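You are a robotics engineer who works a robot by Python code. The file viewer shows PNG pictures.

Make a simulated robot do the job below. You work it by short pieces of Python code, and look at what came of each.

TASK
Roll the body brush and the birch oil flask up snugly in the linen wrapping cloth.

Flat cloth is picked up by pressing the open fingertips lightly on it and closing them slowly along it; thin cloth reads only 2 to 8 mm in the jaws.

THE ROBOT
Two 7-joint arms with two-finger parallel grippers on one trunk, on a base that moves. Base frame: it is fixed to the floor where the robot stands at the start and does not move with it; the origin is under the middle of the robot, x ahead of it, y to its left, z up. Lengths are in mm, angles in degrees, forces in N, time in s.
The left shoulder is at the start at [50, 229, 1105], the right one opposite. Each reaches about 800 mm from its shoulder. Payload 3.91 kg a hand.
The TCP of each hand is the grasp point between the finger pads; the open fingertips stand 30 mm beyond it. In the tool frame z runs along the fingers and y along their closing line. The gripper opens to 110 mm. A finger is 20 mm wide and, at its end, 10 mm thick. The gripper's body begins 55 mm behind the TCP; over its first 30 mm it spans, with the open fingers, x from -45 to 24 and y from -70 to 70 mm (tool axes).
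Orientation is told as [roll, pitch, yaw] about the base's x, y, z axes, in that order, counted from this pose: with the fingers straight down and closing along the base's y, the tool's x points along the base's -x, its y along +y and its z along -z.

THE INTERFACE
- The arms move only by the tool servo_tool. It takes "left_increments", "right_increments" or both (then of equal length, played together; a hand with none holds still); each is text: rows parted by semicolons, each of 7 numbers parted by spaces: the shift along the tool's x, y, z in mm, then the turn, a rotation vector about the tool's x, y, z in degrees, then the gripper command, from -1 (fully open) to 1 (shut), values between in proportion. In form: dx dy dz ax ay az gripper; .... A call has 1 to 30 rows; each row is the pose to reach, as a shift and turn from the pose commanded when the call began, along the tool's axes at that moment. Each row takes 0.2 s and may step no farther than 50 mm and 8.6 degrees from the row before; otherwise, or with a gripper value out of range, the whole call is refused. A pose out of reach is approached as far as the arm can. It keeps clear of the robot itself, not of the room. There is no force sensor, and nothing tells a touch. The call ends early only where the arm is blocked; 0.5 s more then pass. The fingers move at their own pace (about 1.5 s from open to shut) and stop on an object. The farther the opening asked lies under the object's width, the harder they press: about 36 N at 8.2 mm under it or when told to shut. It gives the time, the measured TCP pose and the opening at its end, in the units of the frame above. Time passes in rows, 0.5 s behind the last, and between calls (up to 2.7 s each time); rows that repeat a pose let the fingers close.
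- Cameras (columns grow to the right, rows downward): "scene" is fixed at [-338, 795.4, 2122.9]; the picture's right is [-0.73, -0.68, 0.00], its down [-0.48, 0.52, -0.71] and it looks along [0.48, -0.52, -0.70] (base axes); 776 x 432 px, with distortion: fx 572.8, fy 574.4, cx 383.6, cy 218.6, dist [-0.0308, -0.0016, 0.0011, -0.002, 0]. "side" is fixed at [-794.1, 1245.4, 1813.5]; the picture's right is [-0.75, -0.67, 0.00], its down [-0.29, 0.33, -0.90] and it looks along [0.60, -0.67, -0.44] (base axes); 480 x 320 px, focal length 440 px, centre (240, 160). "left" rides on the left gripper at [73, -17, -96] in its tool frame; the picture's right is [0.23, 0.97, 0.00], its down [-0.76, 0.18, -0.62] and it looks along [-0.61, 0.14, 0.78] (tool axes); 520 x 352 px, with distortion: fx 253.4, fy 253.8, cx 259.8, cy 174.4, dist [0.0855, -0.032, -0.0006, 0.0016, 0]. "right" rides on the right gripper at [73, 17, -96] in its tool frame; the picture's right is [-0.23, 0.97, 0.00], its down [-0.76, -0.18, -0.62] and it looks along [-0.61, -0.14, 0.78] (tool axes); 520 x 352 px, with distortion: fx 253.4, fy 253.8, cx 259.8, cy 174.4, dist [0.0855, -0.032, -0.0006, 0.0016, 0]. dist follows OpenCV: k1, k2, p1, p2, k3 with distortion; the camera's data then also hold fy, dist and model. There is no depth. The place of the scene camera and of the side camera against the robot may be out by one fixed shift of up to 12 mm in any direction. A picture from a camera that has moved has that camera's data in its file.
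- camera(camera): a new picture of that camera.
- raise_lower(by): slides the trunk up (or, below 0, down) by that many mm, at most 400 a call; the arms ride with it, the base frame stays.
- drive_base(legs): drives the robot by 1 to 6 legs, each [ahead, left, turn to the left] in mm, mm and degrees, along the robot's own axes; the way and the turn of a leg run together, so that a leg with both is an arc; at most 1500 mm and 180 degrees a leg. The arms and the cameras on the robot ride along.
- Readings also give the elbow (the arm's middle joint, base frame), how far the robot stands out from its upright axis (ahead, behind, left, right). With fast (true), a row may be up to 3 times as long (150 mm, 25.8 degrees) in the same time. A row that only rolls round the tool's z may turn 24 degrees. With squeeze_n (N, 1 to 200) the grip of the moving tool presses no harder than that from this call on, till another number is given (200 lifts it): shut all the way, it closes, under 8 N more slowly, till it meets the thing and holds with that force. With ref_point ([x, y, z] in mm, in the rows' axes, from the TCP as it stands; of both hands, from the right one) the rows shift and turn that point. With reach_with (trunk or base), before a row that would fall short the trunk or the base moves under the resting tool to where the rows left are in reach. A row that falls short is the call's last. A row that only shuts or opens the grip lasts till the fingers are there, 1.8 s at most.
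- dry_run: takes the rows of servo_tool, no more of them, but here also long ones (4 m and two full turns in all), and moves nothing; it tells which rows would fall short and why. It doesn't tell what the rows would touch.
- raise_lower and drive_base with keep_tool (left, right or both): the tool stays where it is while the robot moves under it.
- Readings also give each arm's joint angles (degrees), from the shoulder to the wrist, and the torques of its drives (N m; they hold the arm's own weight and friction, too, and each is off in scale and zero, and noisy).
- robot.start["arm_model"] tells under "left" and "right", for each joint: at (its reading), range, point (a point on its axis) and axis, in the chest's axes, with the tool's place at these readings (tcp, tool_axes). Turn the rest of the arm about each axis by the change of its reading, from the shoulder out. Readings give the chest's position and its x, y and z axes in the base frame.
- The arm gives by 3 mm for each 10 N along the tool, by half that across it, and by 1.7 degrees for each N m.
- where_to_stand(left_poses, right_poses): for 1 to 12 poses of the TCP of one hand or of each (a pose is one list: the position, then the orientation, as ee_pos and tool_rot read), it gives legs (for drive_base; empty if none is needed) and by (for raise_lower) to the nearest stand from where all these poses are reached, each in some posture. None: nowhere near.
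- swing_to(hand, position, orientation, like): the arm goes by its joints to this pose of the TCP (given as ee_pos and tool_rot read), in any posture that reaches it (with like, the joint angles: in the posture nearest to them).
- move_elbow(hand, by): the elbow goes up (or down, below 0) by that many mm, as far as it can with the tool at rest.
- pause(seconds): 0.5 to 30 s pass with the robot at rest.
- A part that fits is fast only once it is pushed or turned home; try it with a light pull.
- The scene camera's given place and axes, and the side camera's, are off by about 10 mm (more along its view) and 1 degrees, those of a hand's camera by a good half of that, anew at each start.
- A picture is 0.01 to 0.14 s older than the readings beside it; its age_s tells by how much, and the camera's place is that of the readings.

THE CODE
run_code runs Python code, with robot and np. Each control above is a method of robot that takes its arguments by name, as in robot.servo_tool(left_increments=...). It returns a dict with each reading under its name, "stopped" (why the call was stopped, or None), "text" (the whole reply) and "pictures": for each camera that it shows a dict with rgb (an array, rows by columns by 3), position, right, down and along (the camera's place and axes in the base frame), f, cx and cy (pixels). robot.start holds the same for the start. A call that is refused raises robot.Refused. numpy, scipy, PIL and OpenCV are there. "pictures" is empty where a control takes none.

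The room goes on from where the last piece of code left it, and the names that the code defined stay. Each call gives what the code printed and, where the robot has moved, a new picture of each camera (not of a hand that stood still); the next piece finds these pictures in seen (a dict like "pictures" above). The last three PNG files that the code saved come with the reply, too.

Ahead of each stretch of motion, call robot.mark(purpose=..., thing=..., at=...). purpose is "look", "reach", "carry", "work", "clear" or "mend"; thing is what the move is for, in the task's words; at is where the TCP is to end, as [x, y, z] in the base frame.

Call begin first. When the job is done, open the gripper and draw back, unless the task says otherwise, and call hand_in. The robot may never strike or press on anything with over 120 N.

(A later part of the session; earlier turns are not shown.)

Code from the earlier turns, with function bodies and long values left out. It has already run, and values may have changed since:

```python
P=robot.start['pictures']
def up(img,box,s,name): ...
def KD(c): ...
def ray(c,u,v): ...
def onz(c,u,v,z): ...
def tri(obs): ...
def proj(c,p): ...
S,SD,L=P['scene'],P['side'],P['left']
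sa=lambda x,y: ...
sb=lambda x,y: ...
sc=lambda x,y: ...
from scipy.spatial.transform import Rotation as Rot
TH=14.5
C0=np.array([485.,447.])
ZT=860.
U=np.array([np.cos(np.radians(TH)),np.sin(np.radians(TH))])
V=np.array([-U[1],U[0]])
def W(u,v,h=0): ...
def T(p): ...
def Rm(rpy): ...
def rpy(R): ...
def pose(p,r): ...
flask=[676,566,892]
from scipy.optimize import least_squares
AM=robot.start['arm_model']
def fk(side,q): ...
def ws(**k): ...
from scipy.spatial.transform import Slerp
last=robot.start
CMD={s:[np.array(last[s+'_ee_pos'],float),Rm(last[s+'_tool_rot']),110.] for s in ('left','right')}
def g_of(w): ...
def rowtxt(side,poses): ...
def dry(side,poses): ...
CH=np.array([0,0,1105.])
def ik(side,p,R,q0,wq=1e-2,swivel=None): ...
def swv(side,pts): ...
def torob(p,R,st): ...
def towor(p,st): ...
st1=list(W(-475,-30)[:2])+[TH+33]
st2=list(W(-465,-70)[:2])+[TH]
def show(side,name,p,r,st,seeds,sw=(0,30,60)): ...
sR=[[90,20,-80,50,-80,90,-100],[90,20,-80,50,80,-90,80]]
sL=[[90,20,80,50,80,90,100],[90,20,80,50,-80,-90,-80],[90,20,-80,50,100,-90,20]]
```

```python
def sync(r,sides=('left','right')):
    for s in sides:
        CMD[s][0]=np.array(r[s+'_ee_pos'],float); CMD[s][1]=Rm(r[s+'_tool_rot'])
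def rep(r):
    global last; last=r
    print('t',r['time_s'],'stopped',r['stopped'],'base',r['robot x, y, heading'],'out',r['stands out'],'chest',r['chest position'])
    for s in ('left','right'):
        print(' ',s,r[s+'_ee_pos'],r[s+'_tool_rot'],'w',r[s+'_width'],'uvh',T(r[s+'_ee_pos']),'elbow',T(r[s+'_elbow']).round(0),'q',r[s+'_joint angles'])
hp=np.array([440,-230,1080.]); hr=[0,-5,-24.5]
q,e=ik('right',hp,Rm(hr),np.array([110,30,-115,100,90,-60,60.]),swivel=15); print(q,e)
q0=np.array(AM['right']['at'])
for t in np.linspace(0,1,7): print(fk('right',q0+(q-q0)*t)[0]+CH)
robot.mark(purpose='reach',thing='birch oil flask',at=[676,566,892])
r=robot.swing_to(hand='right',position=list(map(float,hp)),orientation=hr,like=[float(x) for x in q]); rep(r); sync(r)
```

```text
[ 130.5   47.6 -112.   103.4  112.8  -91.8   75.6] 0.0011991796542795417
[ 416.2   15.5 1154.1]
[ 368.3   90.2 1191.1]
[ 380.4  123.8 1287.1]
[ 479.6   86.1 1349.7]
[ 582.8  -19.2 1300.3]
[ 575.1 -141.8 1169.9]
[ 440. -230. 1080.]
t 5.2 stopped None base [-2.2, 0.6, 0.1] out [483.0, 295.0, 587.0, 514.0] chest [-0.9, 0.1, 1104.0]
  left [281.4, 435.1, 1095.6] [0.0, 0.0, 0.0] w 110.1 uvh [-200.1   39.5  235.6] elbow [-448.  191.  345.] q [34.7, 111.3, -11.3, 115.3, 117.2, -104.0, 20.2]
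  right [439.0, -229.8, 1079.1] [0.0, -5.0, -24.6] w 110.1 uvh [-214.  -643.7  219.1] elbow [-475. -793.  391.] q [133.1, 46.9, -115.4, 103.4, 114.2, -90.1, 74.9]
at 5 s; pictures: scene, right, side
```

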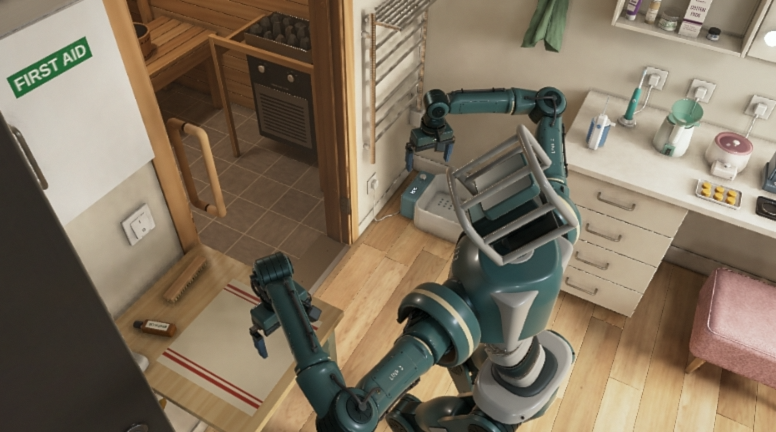

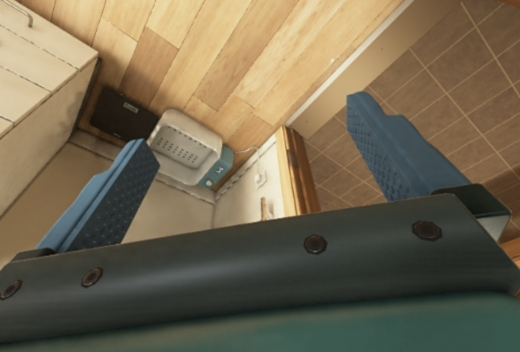

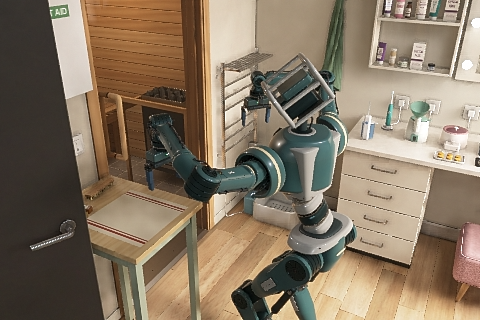

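```python
robot.mark(purpose='reach',thing='birch oil flask',at=[676,566,892])
r=robot.drive_base(legs=[[55,115,59.5]]); rep(r); sync(r)
```

```text
t 8.6 stopped None base [-14.7, 121.1, 61.8] out [482.0, 295.0, 588.0, 514.0] chest [-11.2, 121.9, 1105.6]
  left [-260.6, 576.3, 1096.6] [0.1, 0.0, 61.6] w 110.1 uvh [-689.5  311.9  236.6] elbow [-938.  164.  346.] q [34.7, 111.3, -11.3, 115.3, 117.2, -104.0, 20.2]
  right [398.9, 397.7, 1080.0] [0.0, -5.1, 37.0] w 110.1 uvh [-95.7 -26.2 220. ] elbow [ -86. -331.  393.] q [133.1, 46.9, -115.3, 103.5, 114.2, -90.1, 74.9]
at 9 s; pictures: scene, right, left, side
```

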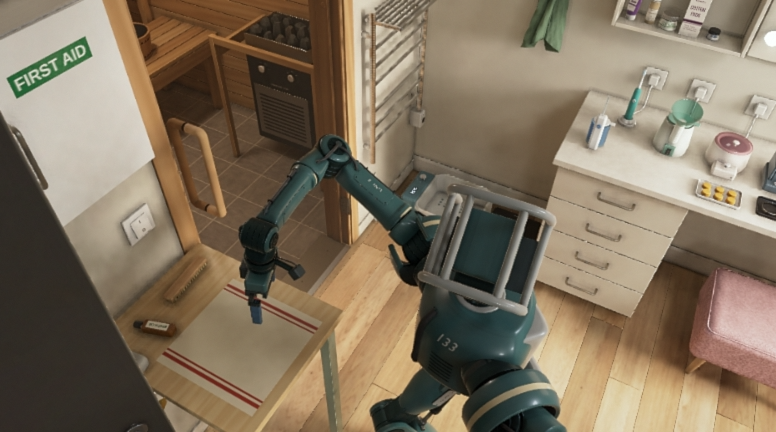

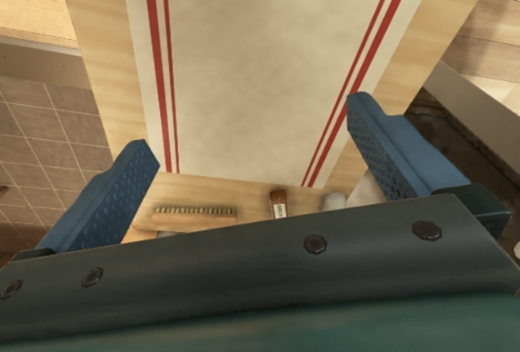

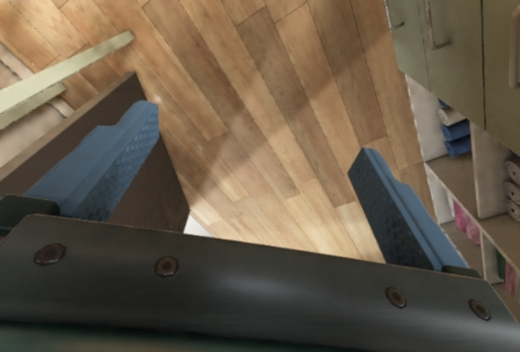

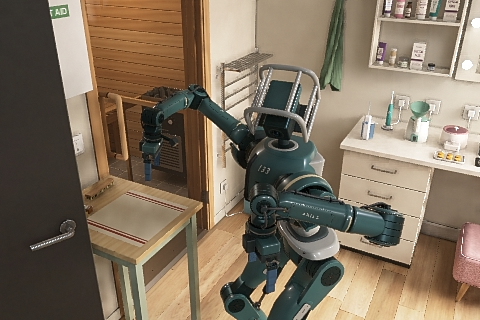

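```python
P1=dict(seen)
up(P1['right']['rgb'],(0,0,520,260),3,'a.png')
up(P1['left']['rgb'],(0,0,520,352),3,'b.png')
up(P1['scene']['rgb'],(140,250,400,432),5,'c.png')
for k in ('right','left'): print({a:b for a,b in P1[k].items() if a in('position','right','down','along')})
```

```text
{'position': array([ 324.7,  364.4, 1167.9]), 'right': array([-0.4,  0.9,  0. ]), 'down': array([0.7, 0.3, 0.7]), 'along': array([ 0.6,  0.3, -0.7])}
{'position': array([-282. ,  506.2, 1191.7]), 'right': array([-1. ,  0.3,  0. ]), 'down': array([0.2, 0.8, 0.6]), 'along': array([ 0.2,  0.6, -0.8])}
at 9 s; pictures: a.png, b.png, c.png
```

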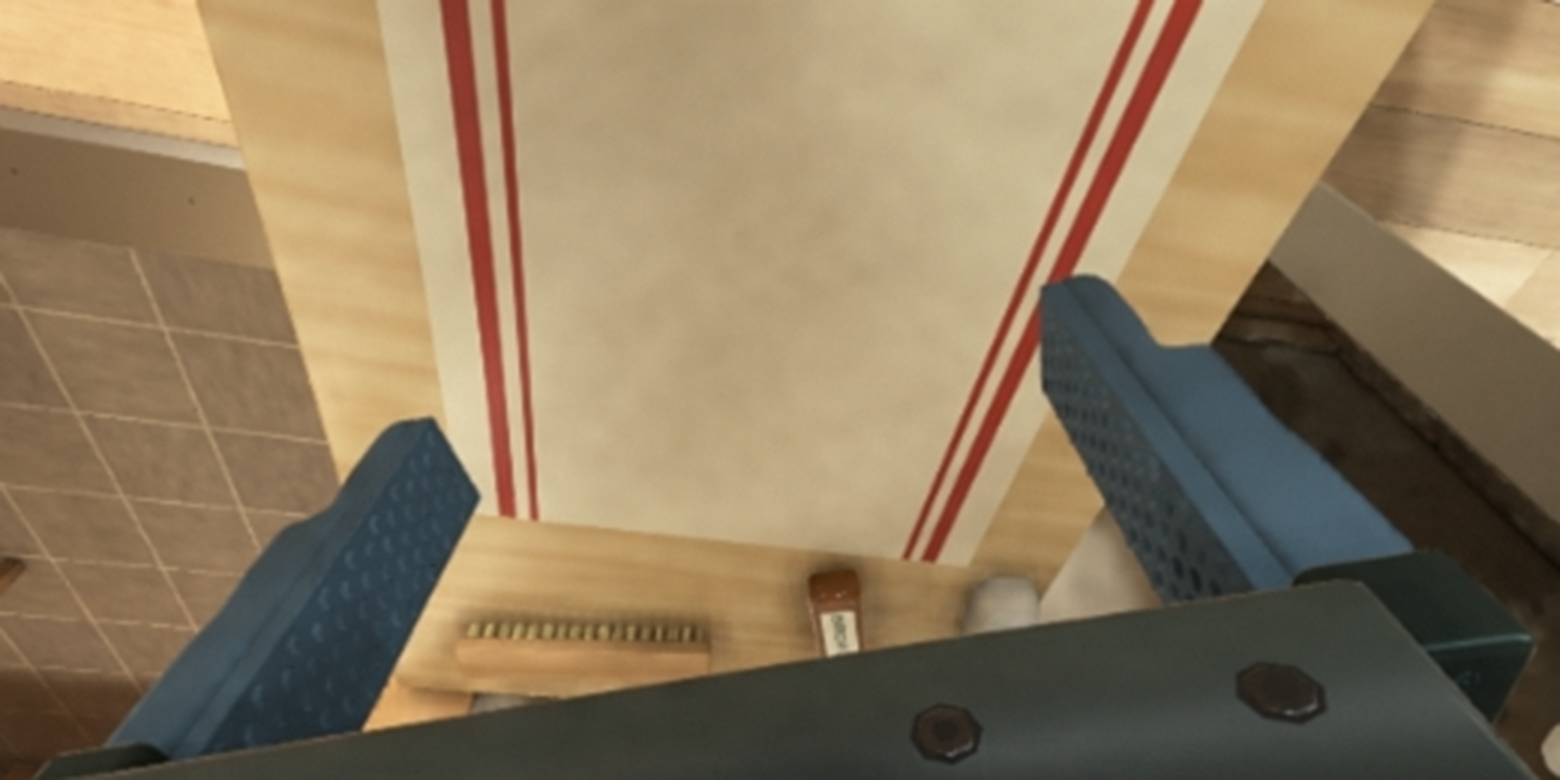

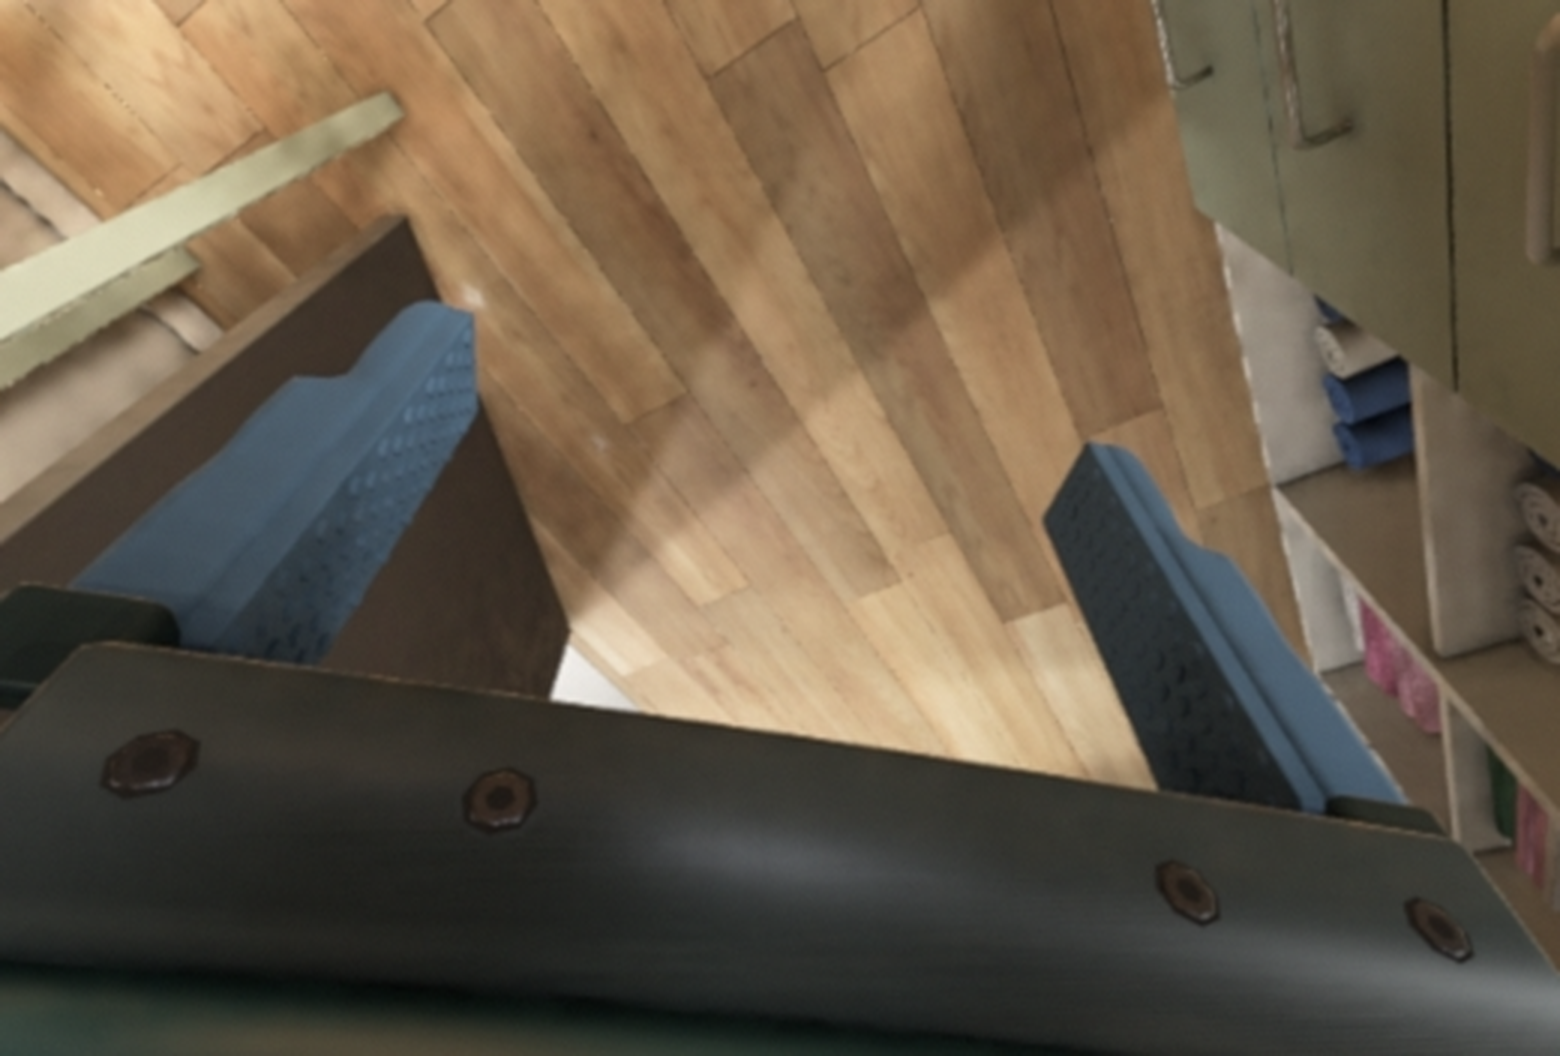

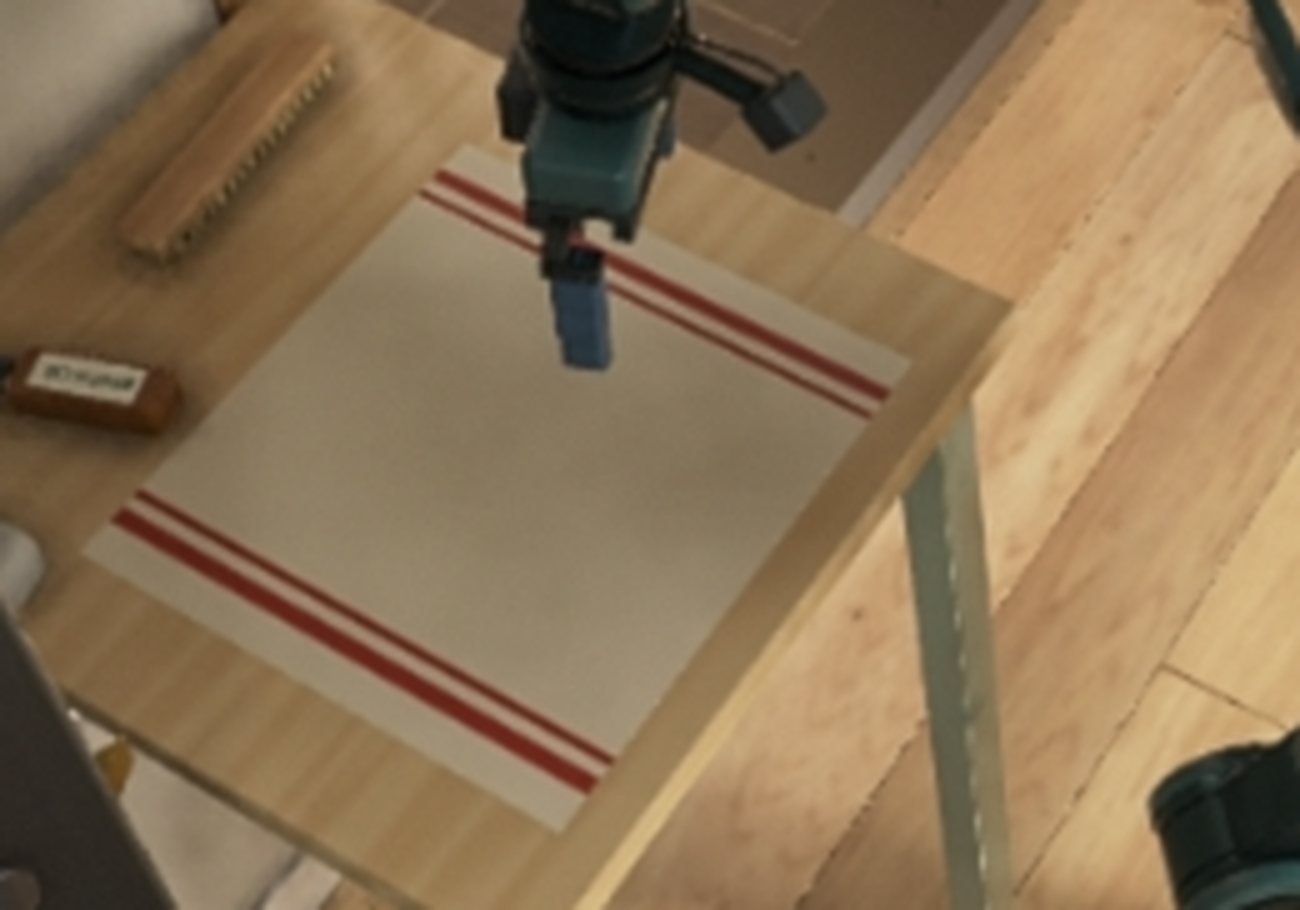

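```python
np.set_printoptions(suppress=True,precision=1,linewidth=170)
r3=lambda x,y:(P1['right'],x/3-.5,y/3-.5)
l3=lambda x,y:(P1['left'],x/3-.5,y/3-.5)
s5=lambda x,y:(P1['scene'],140+x/5-.5,250+y/5-.5)
print('door foot',T(onz(*l3(408,218),10)),T(onz(*l3(570,632),10)),onz(*l3(408,218),10))
print('NL leg foot',T(onz(*l3(385,93),0)),T(onz(*l3(403,113),0)))
print('cabinet foot',[onz(*l3(*p),0) for p in [(1150,0),(1200,210),(1270,480),(1315,670)]])
print('FL corner',tri([r3(968,566),sc(637,461)]),tri([r3(968,566),s5(83,552)]))
print('stripe FL',tri([r3(930,562),sc(611,461)]),tri([r3(930,562),s5(120,516)]))
print('stripe FR',tri([r3(508,517),sc(369,463)]),tri([r3(508,517),s5(441,174)]))
for z in (850,860,870):
    print(z,'R',[T(onz(*r3(*p),z))[:2] for p in [(968,566),(930,562),(508,517),(378,0),(1265,0),(195,0),(1437,0)]])
    print(z,'S',[T(onz(*s5(*p),z))[:2] for p in [(83,552),(120,516),(441,174),(466,143),(911,361),(560,834),(1010,303)]])
    print(z,'L',[T(onz(*sc(*p),z))[:2] for p in [(637,461),(611,461),(369,463),(238,174),(692,167),(137,130),(798,118)]])
print('brush',[T(onz(*r3(*p),860)) for p in [(468,622),(705,628)]],'flask base',[T(onz(*r3(*p),860)) for p in [(812,574),(855,570)]])
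print('knee',tri([(P1['scene'],385,418),(P1['side'],232,297)]))
```

```text
door foot [ -68.7  292.6 -850. ] [ 299.6 1098.5 -850. ] [345.3 713.   10. ]
NL leg foot [-161.   164.6 -860. ] [-163.6  192.7 -860. ]
cabinet foot [array([-700.7,  733.1,    0. ]), array([-781. , 1016.3,    0. ]), array([-936.2, 1562. ,    0. ]), array([-1087.1,  2150.7,     0. ])]
FL corner (array([621.1, 648.5, 814.7]), [7.1, 7.1]) (array([604. , 621.2, 844.7]), [10.9, 10.9])
stripe FL (array([622.7, 617.9, 820.1]), [6.5, 6.5]) (array([609.4, 596.9, 844.6]), [10.3, 10.3])
stripe FR (array([680. , 354.5, 827.5]), [6.8, 6.8]) (array([696.7, 344. , 817.6]), [9.0, 9.0])
850 R [array([138.9, 135.2]), array([138.8, 111.2]), array([ 137.2, -135.9]), array([ -99.3, -157.9]), array([-146.6,  139.8]), array([ -88.5, -216.9]), array([-154.8,  197.9])]
850 S [array([167.8, 135.6]), array([166.3, 110.8]), array([ 165.1, -143.7]), array([ 167. , -168.3]), array([-138.2, -163.7]), array([-138.5,  140.2]), array([-164.9, -221.3])]
850 L [array([148.3, 154.8]), array([148. , 128.1]), array([ 144.8, -123.4]), array([-154.9, -146.1]), array([-153.5,  154.6]), array([-182.2, -197.3]), array([-180.5,  213.1])]
860 R [array([129. , 129.7]), array([128.9, 106.5]), array([ 127.4, -132.8]), array([-101.7, -154.2]), array([-147.5,  134.1]), array([ -91.3, -211.4]), array([-155.4,  190.4])]
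860 S [array([160.9, 138.8]), array([159.4, 114.2]), array([ 158.2, -138.3]), array([ 160.2, -162.7]), array([-142.7, -158.1]), array([-142.9,  143.4]), array([-169.2, -215.3])]
860 L [array([135.9, 151.6]), array([135.6, 125.6]), array([ 132.5, -118.5]), array([-158.4, -140.5]), array([-157. ,  151.4]), array([-184.9, -190.2]), array([-183.2,  208.1])]
870 R [array([119.1, 124.2]), array([119. , 101.7]), array([ 117.5, -129.8]), array([-104.1, -150.5]), array([-148.4,  128.5]), array([ -94. , -205.8]), array([-156.1,  182.9])]
870 S [array([154.1, 142. ]), array([152.5, 117.6]), array([ 151.3, -132.9]), array([ 153.3, -157.1]), array([-147.2, -152.6]), array([-147.4,  146.6]), array([-173.5, -209.3])]
870 L [array([123.6, 148.4]), array([123.3, 123.2]), array([ 120.2, -113.6]), array([-161.9, -135. ]), array([-160.6,  148.1]), array([-187.6, -183.2]), array([-186. ,  203.2])]
brush [array([ 221.3, -163.2,    0. ]), array([208.2, -18.2,   0. ])] flask base [array([149. ,  39.8,   0. ]), array([141.9,  64.5,   0. ])]
knee (array([223. , 173.4, 411. ]), [8.4, 8.4])
at 9 s; pictures: none, as the robot has not moved
```

```python
robot.mark(purpose='reach',thing='birch oil flask',at=[676,566,892])
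r=robot.drive_base(legs=[[114,-13,0]]); rep(r); sync(r)
```

```text
t 10.0 stopped None base [49.9, 213.9, 61.7] out [483.0, 295.0, 587.0, 514.0] chest [52.5, 212.3, 1103.8]
  left [-196.8, 669.2, 1094.1] [0.1, 0.0, 61.6] w 110.1 uvh [-604.4  385.8  234.1] elbow [-855.  237.  347.] q [34.7, 111.3, -11.3, 115.3, 117.2, -104.0, 20.2]
  right [464.4, 489.9, 1080.5] [0.0, -5.1, 37.0] w 110.1 uvh [ -9.2  46.7 220.5] elbow [  -5. -260.  393.] q [133.1, 46.9, -115.3, 103.5, 114.2, -90.1, 74.9]
at 10 s; pictures: scene, right, left, side
```

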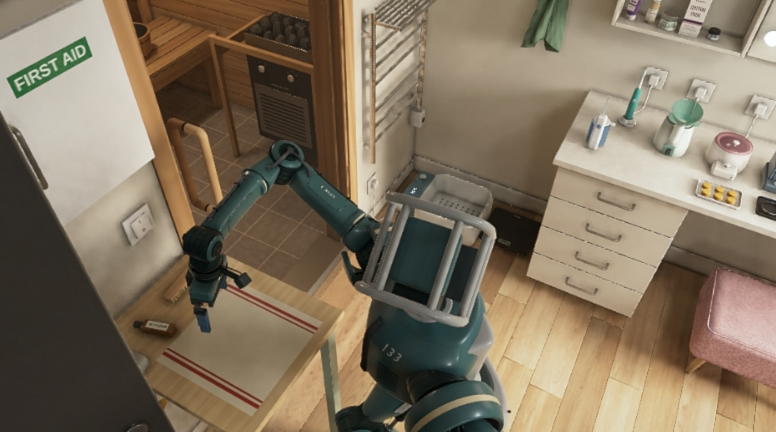

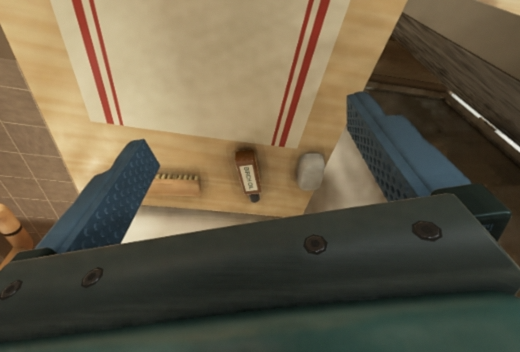

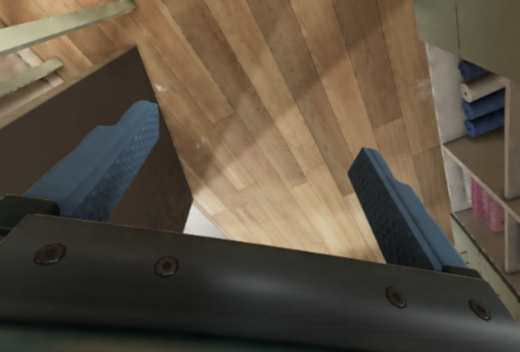

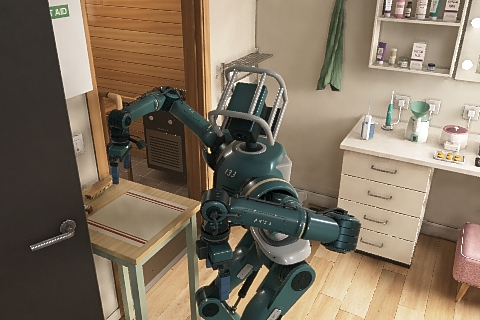

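```python
P2=dict(seen); R2=last
up(P2['right']['rgb'],(0,0,520,260),3,'a.png')
up(P2['right']['rgb'],(110,110,380,230),6,'b.png')
```

```text
at 10 s; pictures: a.png, b.png
```

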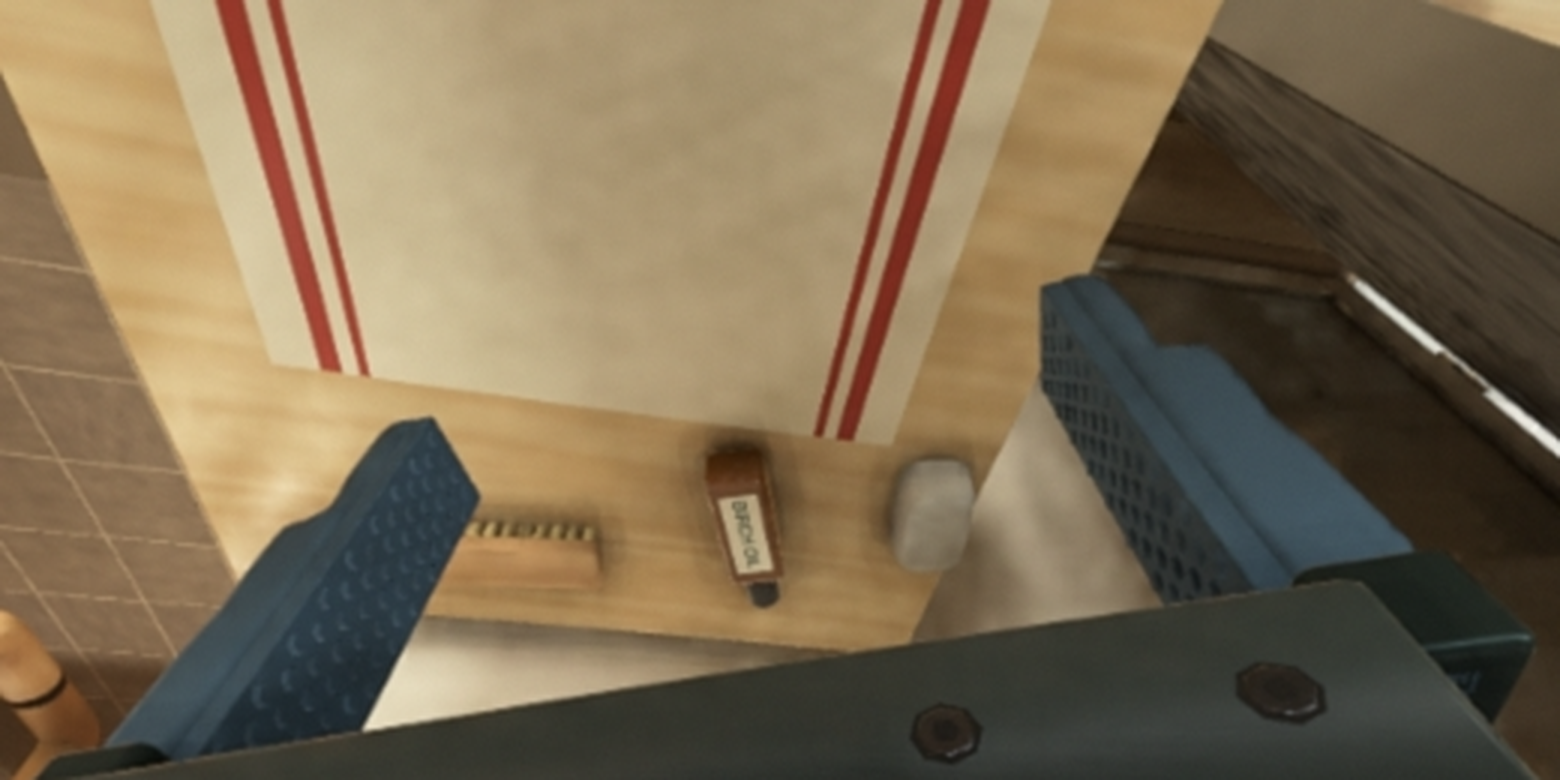

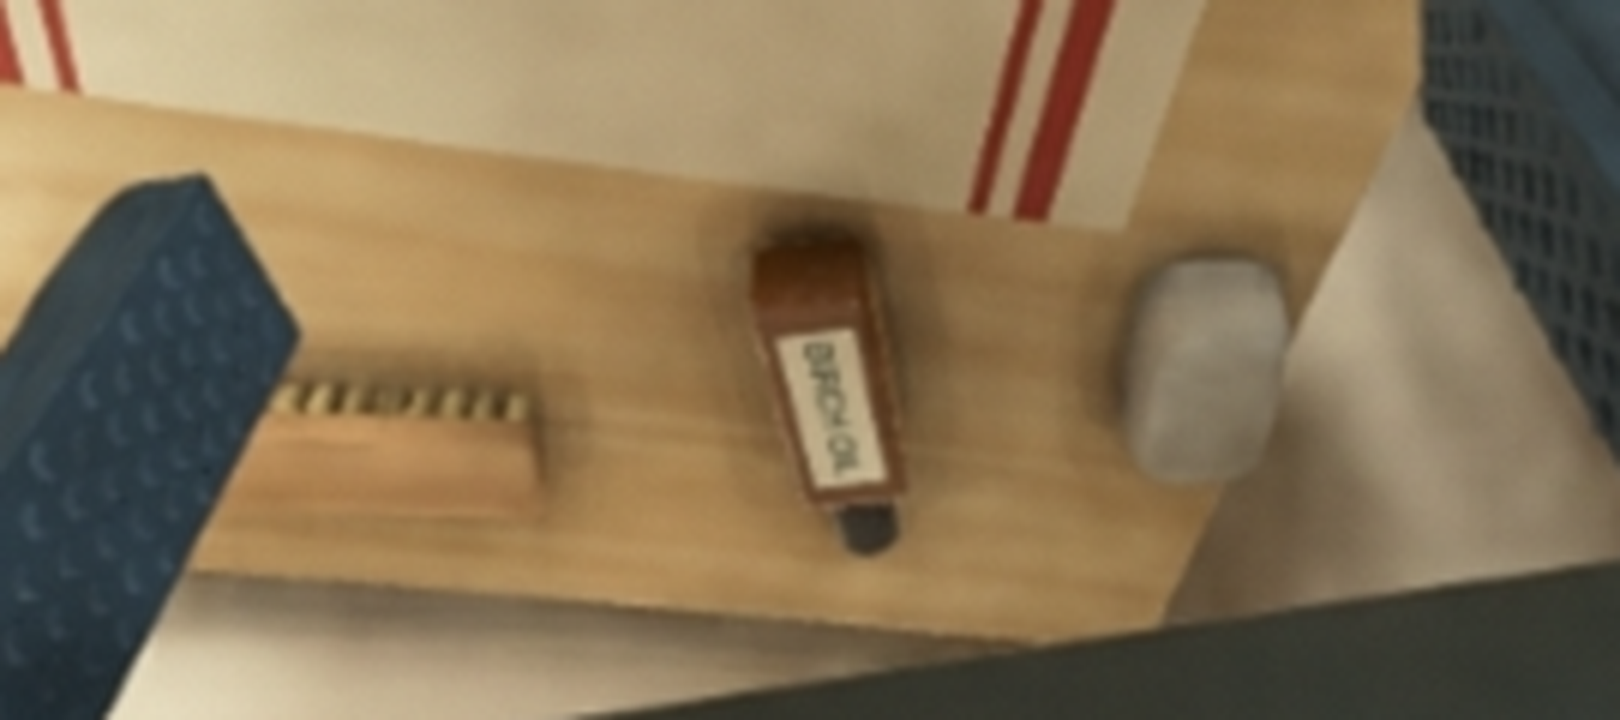

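```python
def corr(c,x):
    A=np.stack([c['right'],c['down'],c['along']],1).astype(float)
    u_,_,vt=np.linalg.svd(A); A=u_@vt
    B=A@Rot.from_rotvec(np.radians(x[3:6])).as_matrix()
    d=dict(c); d['position']=np.array(c['position'])+A@x[:3]; d['right'],d['down'],d['along']=B.T; return d
def toolcam(side):
    c=P[side]; Rr=Rm(robot.start[side+'_tool_rot'])
    d=dict(c); d['position']=np.array([73,17 if side=='right' else -17,-96.])
    for k in('right','down','along'): d[k]=Rr.T@np.array(c[k])
    return d
TC={s:toolcam(s) for s in('left','right')}
FT={'right':[((10,-55,30),433,418),((-10,-55,30),480,497),((10,55,30),1042,288),((-10,55,30),1045,388)],
    'left':[((10,-55,30),473,315),((-10,-55,30),477,408),((10,55,30),1090,443),((-10,55,30),1044,520)]}
for s in FT:
    for p,x,y in FT[s]: print(s,p,proj(TC[s],p)[0],x/3-.5,y/3-.5)
q3=lambda x,y:(P2['right'],x/3-.5,y/3-.5)
q6=lambda x,y:(P2['right'],110+x/6-.5,110+y/6-.5)
# cloth points: (su,sv,kind) kind 0 corner,1 thick stripe,2 thin stripe
OBS=[('scene',s5(83,552),(1,1,0)),('scene',s5(120,516),(1,1,1)),('scene',s5(138,493),(1,1,2)),('scene',s5(441,174),(1,-1,1)),('scene',s5(421,193),(1,-1,2)),('scene',s5(466,143),(1,-1,0)),
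('scene',s5(911,361),(-1,-1,0)),('scene',s5(887,396),(-1,-1,1)),('scene',s5(871,417),(-1,-1,2)),('scene',s5(560,834),(-1,1,0)),('scene',s5(595,789),(-1,1,1)),('scene',s5(613,762),(-1,1,2)),
('side',sb(770,345),(-1,-1,0)),('side',sb(490,583),(-1,1,0)),('side',sb(420,240),(1,-1,0)),
('left',sc(637,461),(1,1,0)),('left',sc(611,461),(1,1,1)),('left',sc(597,461),(1,1,2)),('left',sc(369,463),(1,-1,1)),('left',sc(382,463),(1,-1,2)),('left',sc(238,174),(-1,-1,0)),('left',sc(692,167),(-1,1,0)),('left',sc(652,168.5),(-1,1,1)),('left',sc(629,169),(-1,1,2)),('left',sc(275,174),(-1,-1,1)),('left',sc(297,174.5),(-1,-1,2)),
('right',r3(968,566),(1,1,0)),('right',r3(930,562),(1,1,1)),('right',r3(907,559),(1,1,2)),('right',r3(508,517),(1,-1,1)),('right',r3(534,520),(1,-1,2)),
('right',q6(1124,231),(1,1,0)),('right',q6(1029,220),(1,1,1)),('right',q6(976,213),(1,1,2)),('right',q3(272,364),(1,-1,0)),('right',q3(332,372),(1,-1,1)),('right',q3(365,377),(1,-1,2))]
# points known only to lie on a stripe line: (sv,kind)
LOBS=[('right',r3(454,2),(-1,1)),('right',r3(497,2),(-1,2)),('right',r3(1144,2),(1,2)),('right',r3(1186,2),(1,1)),
('right',q3(230,2),(-1,1)),('right',q3(276,2),(-1,2)),('right',q3(933,2),(1,2)),('right',q3(976,2),(1,1))]
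XO=[]  # (camera name, obs, world point)
names=['scene','side','left','right']
def clothpt(x,su,sv,k):
    cx,cy,th,Lu,Lv,z,o1,o2=x; c,s=np.cos(np.radians(th)),np.sin(np.radians(th))
    a=su*Lu/2; b=sv*(Lv/2-(0,o1,o2)[k]); return np.array([cx+a*c-b*s,cy+a*s+b*c,z])
def res(x,pr=False):
    cl=x[:8]; cc={n:x[8+6*i:14+6*i] for i,n in enumerate(names)}; r=[]
    for n,(c,u,v),k in OBS:
        e=proj(corr(c,cc[n]),clothpt(cl,*k))[0]-[u,v]; r+=list(e/0.5)
        if pr: print(n,k,e.round(1),end=' | ')
    for n,(c,u,v),(sv,k) in LOBS:
        p=onz(corr(c,cc[n]),u,v,cl[5]); a,b=clothpt(cl,-1,sv,k),clothpt(cl,1,sv,k); d=(b-a)/np.linalg.norm(b-a)
        r.append(np.cross(d,p-a)[2]/0.7)
    for n,(c,u,v),p in XO: r+=list((proj(corr(c,cc[n]),p)[0]-[u,v])/0.8)
    for s in FT:
        for p,xx,yy in FT[s]:
            e=proj(corr(TC[s],cc[s]),p)[0]-[xx/3-.5,yy/3-.5]; r+=list(e/1.0)
            if pr: print('F',s,e.round(1),end=' | ')
    for n in names:
        k=1 if n in('scene','side') else .55
        r+=list(cc[n][:3]/(8*k))+list(cc[n][3:]/(0.7*k))
    return np.array(r)
x0=np.r_[485,447,14.5,300,300,860,25,40,np.zeros(24)]
def fit():
    global CC,CL
    s=least_squares(res,x0); cov=np.linalg.inv(s.jac.T@s.jac)
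    CL=s.x[:8]; CC={n:s.x[8+6*i:14+6*i] for i,n in enumerate(names)}
    print('cloth',CL,'sd',np.sqrt(np.diag(cov))[:8],'cost',s.cost); print(CC); return s
s=fit(); _=res(s.x,True)
```

```text
right (10, -55, 30) [162.8 143.6] 143.83333333333334 138.83333333333334
right (-10, -55, 30) [177.8 170.5] 159.5 165.16666666666666
right (10, 55, 30) [361. 101.] 346.8333333333333 95.5
right (-10, 55, 30) [360.2 134.8] 347.8333333333333 128.83333333333334
left (10, -55, 30) [159.2 100.8] 157.16666666666666 104.5
left (-10, -55, 30) [160.  134.6] 158.5 135.5
left (10, 55, 30) [357.4 143. ] 362.8333333333333 147.16666666666666
left (-10, 55, 30) [342.2 170.1] 347.5 172.83333333333334
cloth [481.  445.9  14.1 299.5 299.9 845.9  25.2  39.7] sd [0.9 0.7 0.1 1.  1.2 1.3 0.4 0.4] cost 30.35371154289859
{'scene': array([-4.6,  1.3,  6.2, -0.7,  0.3, -0.3]), 'side': array([-6.6,  5.6, -5.9, -0.3,  0.1,  0.3]), 'left': array([-0.1, -2.2,  5. ,  0.1, -0.4, -0. ]), 'right': array([ 7.7,  1.9,  3.9, -0.2,  0.4,  0.1])}
scene (1, 1, 0) [0.1 0.3] | scene (1, 1, 1) [-0.1 -0.1] | scene (1, 1, 2) [0.3 0.2] | scene (1, -1, 1) [-0.5  0.1] | scene (1, -1, 2) [ 0.1 -0.1] | scene (1, -1, 0) [0.3 0.1] | scene (-1, -1, 0) [0.4 0. ] | scene (-1, -1, 1) [-0.1  0. ] | scene (-1, -1, 2) [ 0. -0.] | scene (-1, 1, 0) [-0.  -0.4] | scene (-1, 1, 1) [-0.4 -0.2] | scene (-1, 1, 2) [-0.2  0.2] | side (-1, -1, 0) [ 0.  -0.6] | side (-1, 1, 0) [-0.6  0.7] | side (1, -1, 0) [ 0.6 -0.1] | left (1, 1, 0) [-0.8 -0. ] | left (1, 1, 1) [-0.2  0. ] | left (1, 1, 2) [-0.2  0. ] | left (1, -1, 1) [0.4 0.3] | left (1, -1, 2) [0.9 0.1] | left (-1, -1, 0) [-0.6 -0. ] | left (-1, 1, 0) [-0.5 -0. ] | left (-1, 1, 1) [ 0.  -0.1] | left (-1, 1, 2) [0.4 0. ] | left (-1, -1, 1) [ 0.3 -0. ] | left (-1, -1, 2) [ 0.4 -0.3] | right (1,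 1, 0) [-0.   0.1] | right (1, 1, 1) [-0.5  0.1] | right (1, 1, 2) [-0.4  0.3] | right (1, -1, 1) [-0.1  0.4] | right (1, -1, 2) [0.1 0.4] | right (1, 1, 0) [ 0. -0.] | right (1, 1, 1) [ 0.5 -0.1] | right (1, 1, 2) [ 0.3 -0.1] | right (1, -1, 0) [ 0.1 -0.3] | right (1, -1, 1) [ 0.1 -0.2] | right (1, -1, 2) [ 0.4 -0.4] | F right [ 0.1 -0.4] | F right [1.5 1.4] | F right [-0.3 -1.4] | F right [-1.   0.5] | F left [ 0.2 -1.7] | F left [-0.   2.1] | F left [ 0.3 -1. ] | F left [-0.5  1.1] |
at 10 s; pictures: none, as the robot has not moved
```

```python
def setframe():
    global TH,C0,ZT,U,V
    TH=CL[2];C0=CL[:2].copy();ZT=CL[5];U=np.array([np.cos(np.radians(TH)),np.sin(np.radians(TH))]); V=np.array([-U[1],U[0]])
setframe()
def cx(n,o): return (corr(o[0],CC[n]),o[1],o[2])
s12=lambda x,y:cx('scene',(S,120+x/12-.5,245+y/12-.5))
Q6=lambda x,y:cx('right',q6(x,y)); R3=lambda x,y:cx('right',r3(x,y))
def tt(obs): p,e=tri(obs); return T(p),e
print('label corners')
lab=[((778,335),(598,938)),((853,328),(556,1032)),((887,483),(303,985)),((817,488),(340,908))]
for a,b in lab: print(tt([Q6(*a),s12(*b)]))
print('cap',tt([Q6(868,528),s12(200,955)]))
for h in (24,28):
    print(h,'label',[T(onz(*Q6(*a),ZT+h))[:2] for a,b in lab])
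    print(h,'flask top',[T(onz(*Q6(*a),ZT+h))[:2] for a in [(755,300),(868,290),(905,498),(808,505)]])
print('flask bottom base',[T(onz(*Q6(*a),ZT))[:2] for a in [(760,245),(862,238)]])
print('brush top left corners',tt([Q6(535,515),s12(520,610)]),tt([Q6(537,470),s12(618,660)]))
for h in (24,28):
    print(h,'brush S',[T(onz(*s12(*a),ZT+h))[:2] for a in [(520,610),(618,655),(1030,160),(935,135)]])
    print(h,'brush R',[T(onz(*R3(*a),ZT+h))[:2] for a in [(708,672),(457,668)]],[T(onz(*Q6(*a),ZT+h))[:2] for a in [(535,515),(230,508)]])
print('bristle foot',[T(onz(*Q6(*a),ZT-2))[:2] for a in [(527,390),(285,383)]],[T(onz(*R3(*a),ZT-2))[:2] for a in [(705,627),(468,622)]])
print('stone',T(onz(*Q6(1205,380),ZT+15)),'wall',T(onz(*Q6(600,605),ZT)),'door',T(onz(*cx('left',l3(408,218)),10)))
```

```text
label corners
(array([179.2,  61.1,  26.8]), [2.0, 2.0])
(array([175.2,  80.9,  22.6]), [0.2, 0.2])
(array([230. ,  99.4,  24.6]), [0.0, 0.0])
(array([239.3,  80. ,  21.4]), [0.5, 0.5])
cap (array([265.8,  99.8,  10.6]), [0.1, 0.1])
24 label [array([179.1,  61.8]), array([173.7,  80.7]), array([230.7,  99.4]), array([235.7,  79.9])]
24 flask top [array([168.2,  54.6]), array([160.5,  82.5]), array([236.2, 105.7]), array([243.3,  78.3])]
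28 label [array([175.5,  61.5]), array([170.2,  80.2]), array([226.4,  98.6]), array([231.4,  79.4])]
28 flask top [array([164.8,  54.4]), array([157.2,  81.9]), array([231.9, 104.8]), array([238.9,  77.8])]
flask bottom base [array([169.4,  55.1]), array([162.8,  81.5])]
brush top left corners (array([264.1,   0.3,  19.8]), [0.3, 0.3]) (array([226.8,   3.9,  33.7]), [2.0, 2.0])
24 brush S [array([261.1,   1.9]), array([233.1,   0.4]), array([ 250.2, -156.5]), array([ 275.3, -151.4])]
24 brush R [array([248.1,   0.5]), array([ 263.5, -157.1])] [array([259. ,   1.1]), array([267.9, -82.6])]
28 brush S [array([258.1,   3.6]), array([230.1,   2.2]), array([ 247.2, -154.3]), array([ 272.2, -149.2])]
28 brush R [array([242.5,   0. ]), array([ 257.6, -155.4])] [array([254.3,   1.6]), array([263.1, -81. ])]
bristle foot [array([234.6,  -5.3]), array([242.1, -72.3])] [array([234.4,  -4.2]), array([ 249.5, -156. ])]
stone [185.7 181.4  15. ] wall [329.1  19.7   0. ] door [ -62.6  286.2 -835.9]
at 10 s; pictures: none, as the robot has not moved
```

```python
from scipy.interpolate import PchipInterpolator
def path(side,wps,n=None,vmax=38,amax=7.0,ease=True):
    """smooth rows through waypoints (p,R,w) from the commanded pose"""
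    pts=[tuple(CMD[side])]+list(wps)
    Ps=np.array([p[0] for p in pts],float); Rs=Rot.from_matrix(np.array([p[1] for p in pts])); Ws=np.array([p[2] for p in pts],float)
    d=np.maximum.reduce([np.linalg.norm(np.diff(Ps,axis=0),axis=1)/vmax,(Rs[:-1].inv()*Rs[1:]).magnitude()*180/np.pi/amax,np.abs(np.diff(Ws))/16,np.full(len(Ps)-1,.05)])
    s=np.r_[0,np.cumsum(d)]
    if n is None: n=max(2,int(np.ceil(s[-1]*(1.3 if ease else 1))))
    t=np.arange(1,n+1)/n
    if ease:
        a=.22; vv=1/(1-a)
        t=np.where(t<a,vv*t*t/(2*a),np.where(t>1-a,1-vv*(1-t)**2/(2*a),vv*(t-a/2)))
    t=np.clip(t*s[-1],0,s[-1])
    pp=PchipInterpolator(s,Ps)(t) if len(s)>2 else np.stack([np.interp(t,s,Ps[:,i]) for i in range(3)],1)
    return list(zip(pp,Slerp(s,Rs)(t).as_matrix(),np.interp(t,s,Ws)))
def play(rows,check=True,**kw):
    args={s+'_increments':rowtxt(s,p) for s,p in rows.items()}
    if check:
        d=robot.dry_run(**args)['text']
        if 'short' in d: print('DRY:',d); return None
    r=robot.servo_tool(**args,**kw)
    for s,p in rows.items(): CMD[s]=[np.array(p[-1][0]),np.array(p[-1][1]),float(p[-1][2])]
    if r['stopped']: print(r['text']); sync(r,tuple(rows))
    rep(r)
    for s in rows: print('  dev',s,np.array(r[s+'_ee_pos'])-CMD[s][0])
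    return r
def mark(p,t,at): robot.mark(purpose=p,thing=t,at=[float(round(x)) for x in at])
def tip(u,v,h,R,w): return (W(u,v,h)-30*R[:,2],R,w)   # pose by the fingertips' midpoint
Rfl=Rm([0,-10,TH+18])
mark('reach','birch oil flask',tip(207,82,6,Rfl,55)[0])
r=play({'right':path('right',[tip(192,77,70,Rfl,58)])})
```

```text
t 12.7 stopped None base [50.2, 214.4, 61.7] out [630.0, 295.0, 587.0, 496.0] chest [53.0, 213.7, 1103.5]
  left [-196.7, 669.4, 1094.3] [0.1, 0.0, 61.6] w 110.1 uvh [-602.8  381.9  248.4] elbow [-851.  234.  360.] q [34.6, 111.3, -11.1, 115.3, 117.3, -104.0, 20.2]
  right [642.6, 565.1, 945.6] [-0.1, -10.2, 32.3] w 57.7 uvh [185.8  76.2  99.7] elbow [  28. -203.  329.] q [110.3, 42.7, -120.5, 70.1, 101.4, -73.9, 52.9]
  dev right [-1.4  0.5  0.2]
at 13 s; pictures: scene, right, side
```

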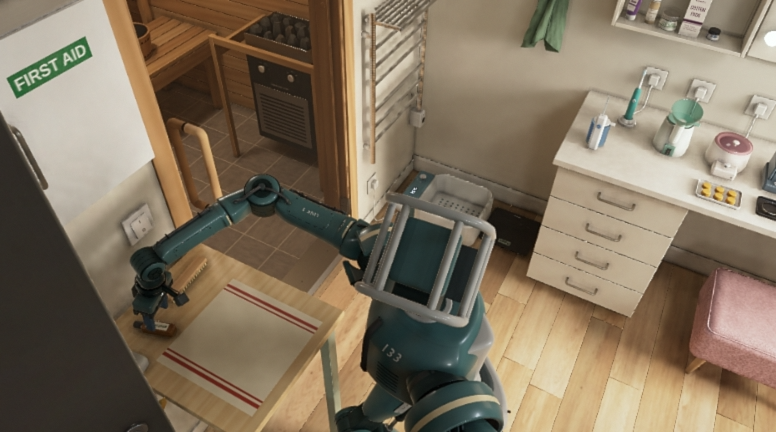

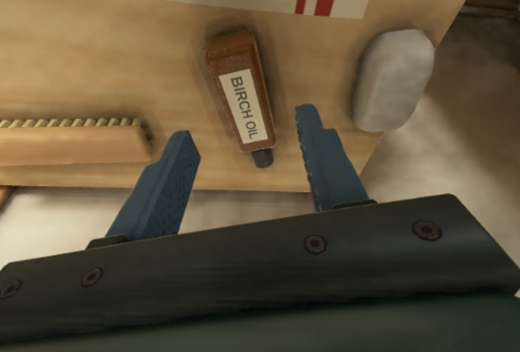

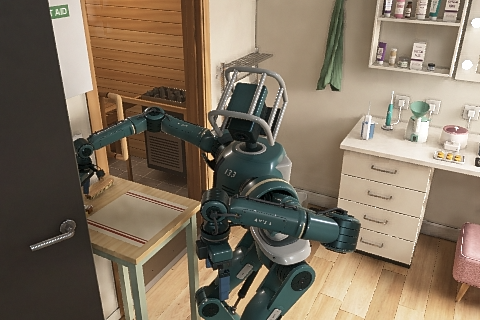

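```python
P3=dict(seen)
up(P3['right']['rgb'],(0,0,390,200),4,'a.png')
```

```text
at 13 s; pictures: a.png
```

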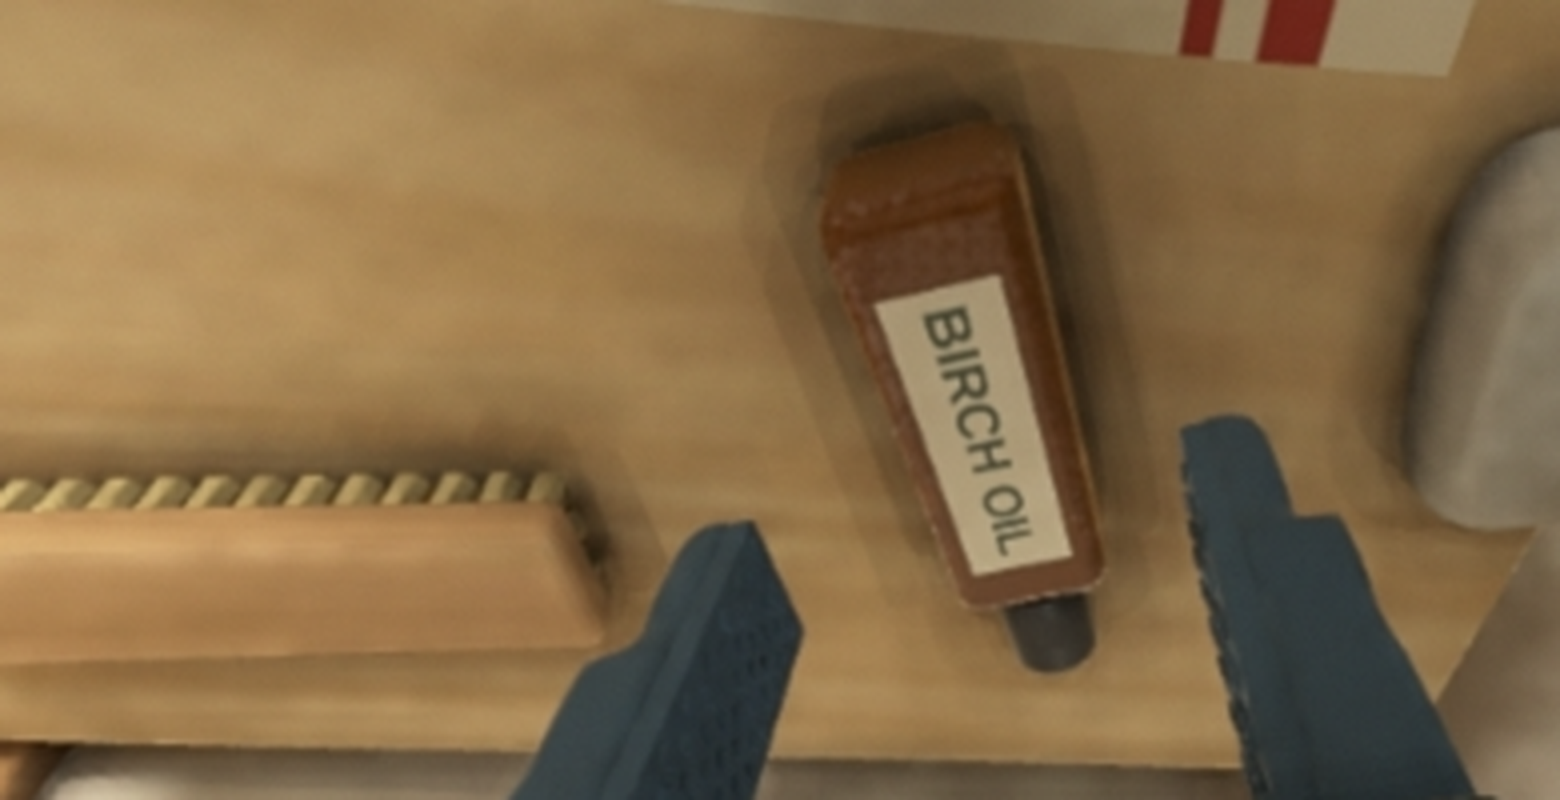

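```python
t4=lambda x,y:(P3['right'],x/4-.5,y/4-.5)
OBS+=[('right',t4(1448,76),(1,1,0)),('right',t4(1288,64),(1,1,1)),('right',t4(1196,56),(1,1,2))]
s=fit(); setframe()
T4=lambda x,y:cx('right',t4(x,y))
lab3=[(875,302),(1000,275),(1072,556),(973,575)]
for (a,b),c in zip(lab,lab3): print(tt([Q6(*a),s12(*b),T4(*c)]))
for h in (22,24):
    pts=np.array([T(onz(*T4(*c),ZT+h))[:2] for c in lab3]); d=(pts[2]+pts[3]-pts[0]-pts[1])/2
    print(h,pts.mean(0),np.degrees(np.arctan2(d[1],d[0])),np.linalg.norm(d))
print('sides at h20',[T(onz(*T4(*c),ZT+20))[:2] for c in [(825,240),(1030,200),(1102,575),(962,600)]])
print('base foot',[T(onz(*T4(*c),ZT+1))[:2] for c in [(850,155),(990,122)]],'cap',T(onz(*T4(1057,672),ZT+19)))
print('brush far top edge',[T(onz(*T4(*c),ZT+22))[:2] for c in [(600,643),(5,661)]],'near low wood',[T(onz(*T4(*c),ZT+11))[:2] for c in [(555,503),(5,513)]],'foot',[T(onz(*T4(*c),ZT-1))[:2] for c in [(548,472),(20,480)]])
```

```text
cloth [480.8 445.8  14.1 299.2 299.8 846.3  25.3  39.8] sd [0.4 0.4 0.1 0.6 0.9 1.1 0.3 0.3] cost 30.95981746204062
{'scene': array([-4.8,  1.3,  7.3, -0.7,  0.3, -0.3]), 'side': array([-6.8,  5.4, -5.6, -0.3,  0.1,  0.3]), 'left': array([-0. , -2.2,  5. ,  0.1, -0.4, -0. ]), 'right': array([ 7.8,  2. ,  3.9, -0.2,  0.3,  0.1])}
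(array([177.6,  61.5,  28.1]), [1.7, 2.3, 0.7])
(array([174.1,  80.9,  23.4]), [0.2, 0.5, 0.4])
(array([229.7,  99. ,  24.1]), [0.5, 0.3, 0.8])
(array([239. ,  79.8,  20.8]), [0.5, 0.9, 1.0])
22 [205.4  80.2] 17.756505411318063 59.11591858603351
24 [204.   80.1] 17.756505411318003 58.3612201145082
sides at h20 [array([172.,  54.]), array([163.7,  84.9]), array([237. , 106.3]), array([245.5,  77.5])]
base foot [array([167.1,  56.7]), array([160.5,  78.9])] cap [268.  100.2  19. ]
brush far top edge [array([260.4,   1.7]), array([ 271.9, -113.8])] near low wood [array([232.6,  -3. ]), array([ 242.4, -102.6])] foot [array([234.4,  -7.7]), array([ 244.1, -107.5])]
at 13 s; pictures: none, as the robot has not moved
```

```python
Rfl=Rm([0,-10,TH+17.8])
g=tip(206.5,80.6,6,Rfl,52)
rows=path('right',[g],vmax=22); rows+=[(g[0],g[1],0)]
r=play({'right':rows},squeeze_n=20)
```

```text
t 15.3 stopped None base [50.2, 214.4, 61.7] out [643.0, 295.0, 587.0, 487.0] chest [53.0, 213.7, 1104.0]
  left [-196.6, 669.3, 1094.3] [0.1, 0.0, 61.6] w 110.1 uvh [-602.4  381.9  248. ] elbow [-850.  234.  359.] q [34.7, 111.3, -11.3, 115.3, 117.2, -104.0, 20.2]
  right [656.2, 571.8, 882.1] [0.0, -10.1, 31.8] w 32.3 uvh [200.9  79.5  35.8] elbow [  34. -187.  298.] q [102.3, 40.6, -121.1, 64.3, 100.9, -67.3, 51.0]
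  dev right [-0.8  0.3  0.2]
at 15 s; pictures: scene, right, side
```

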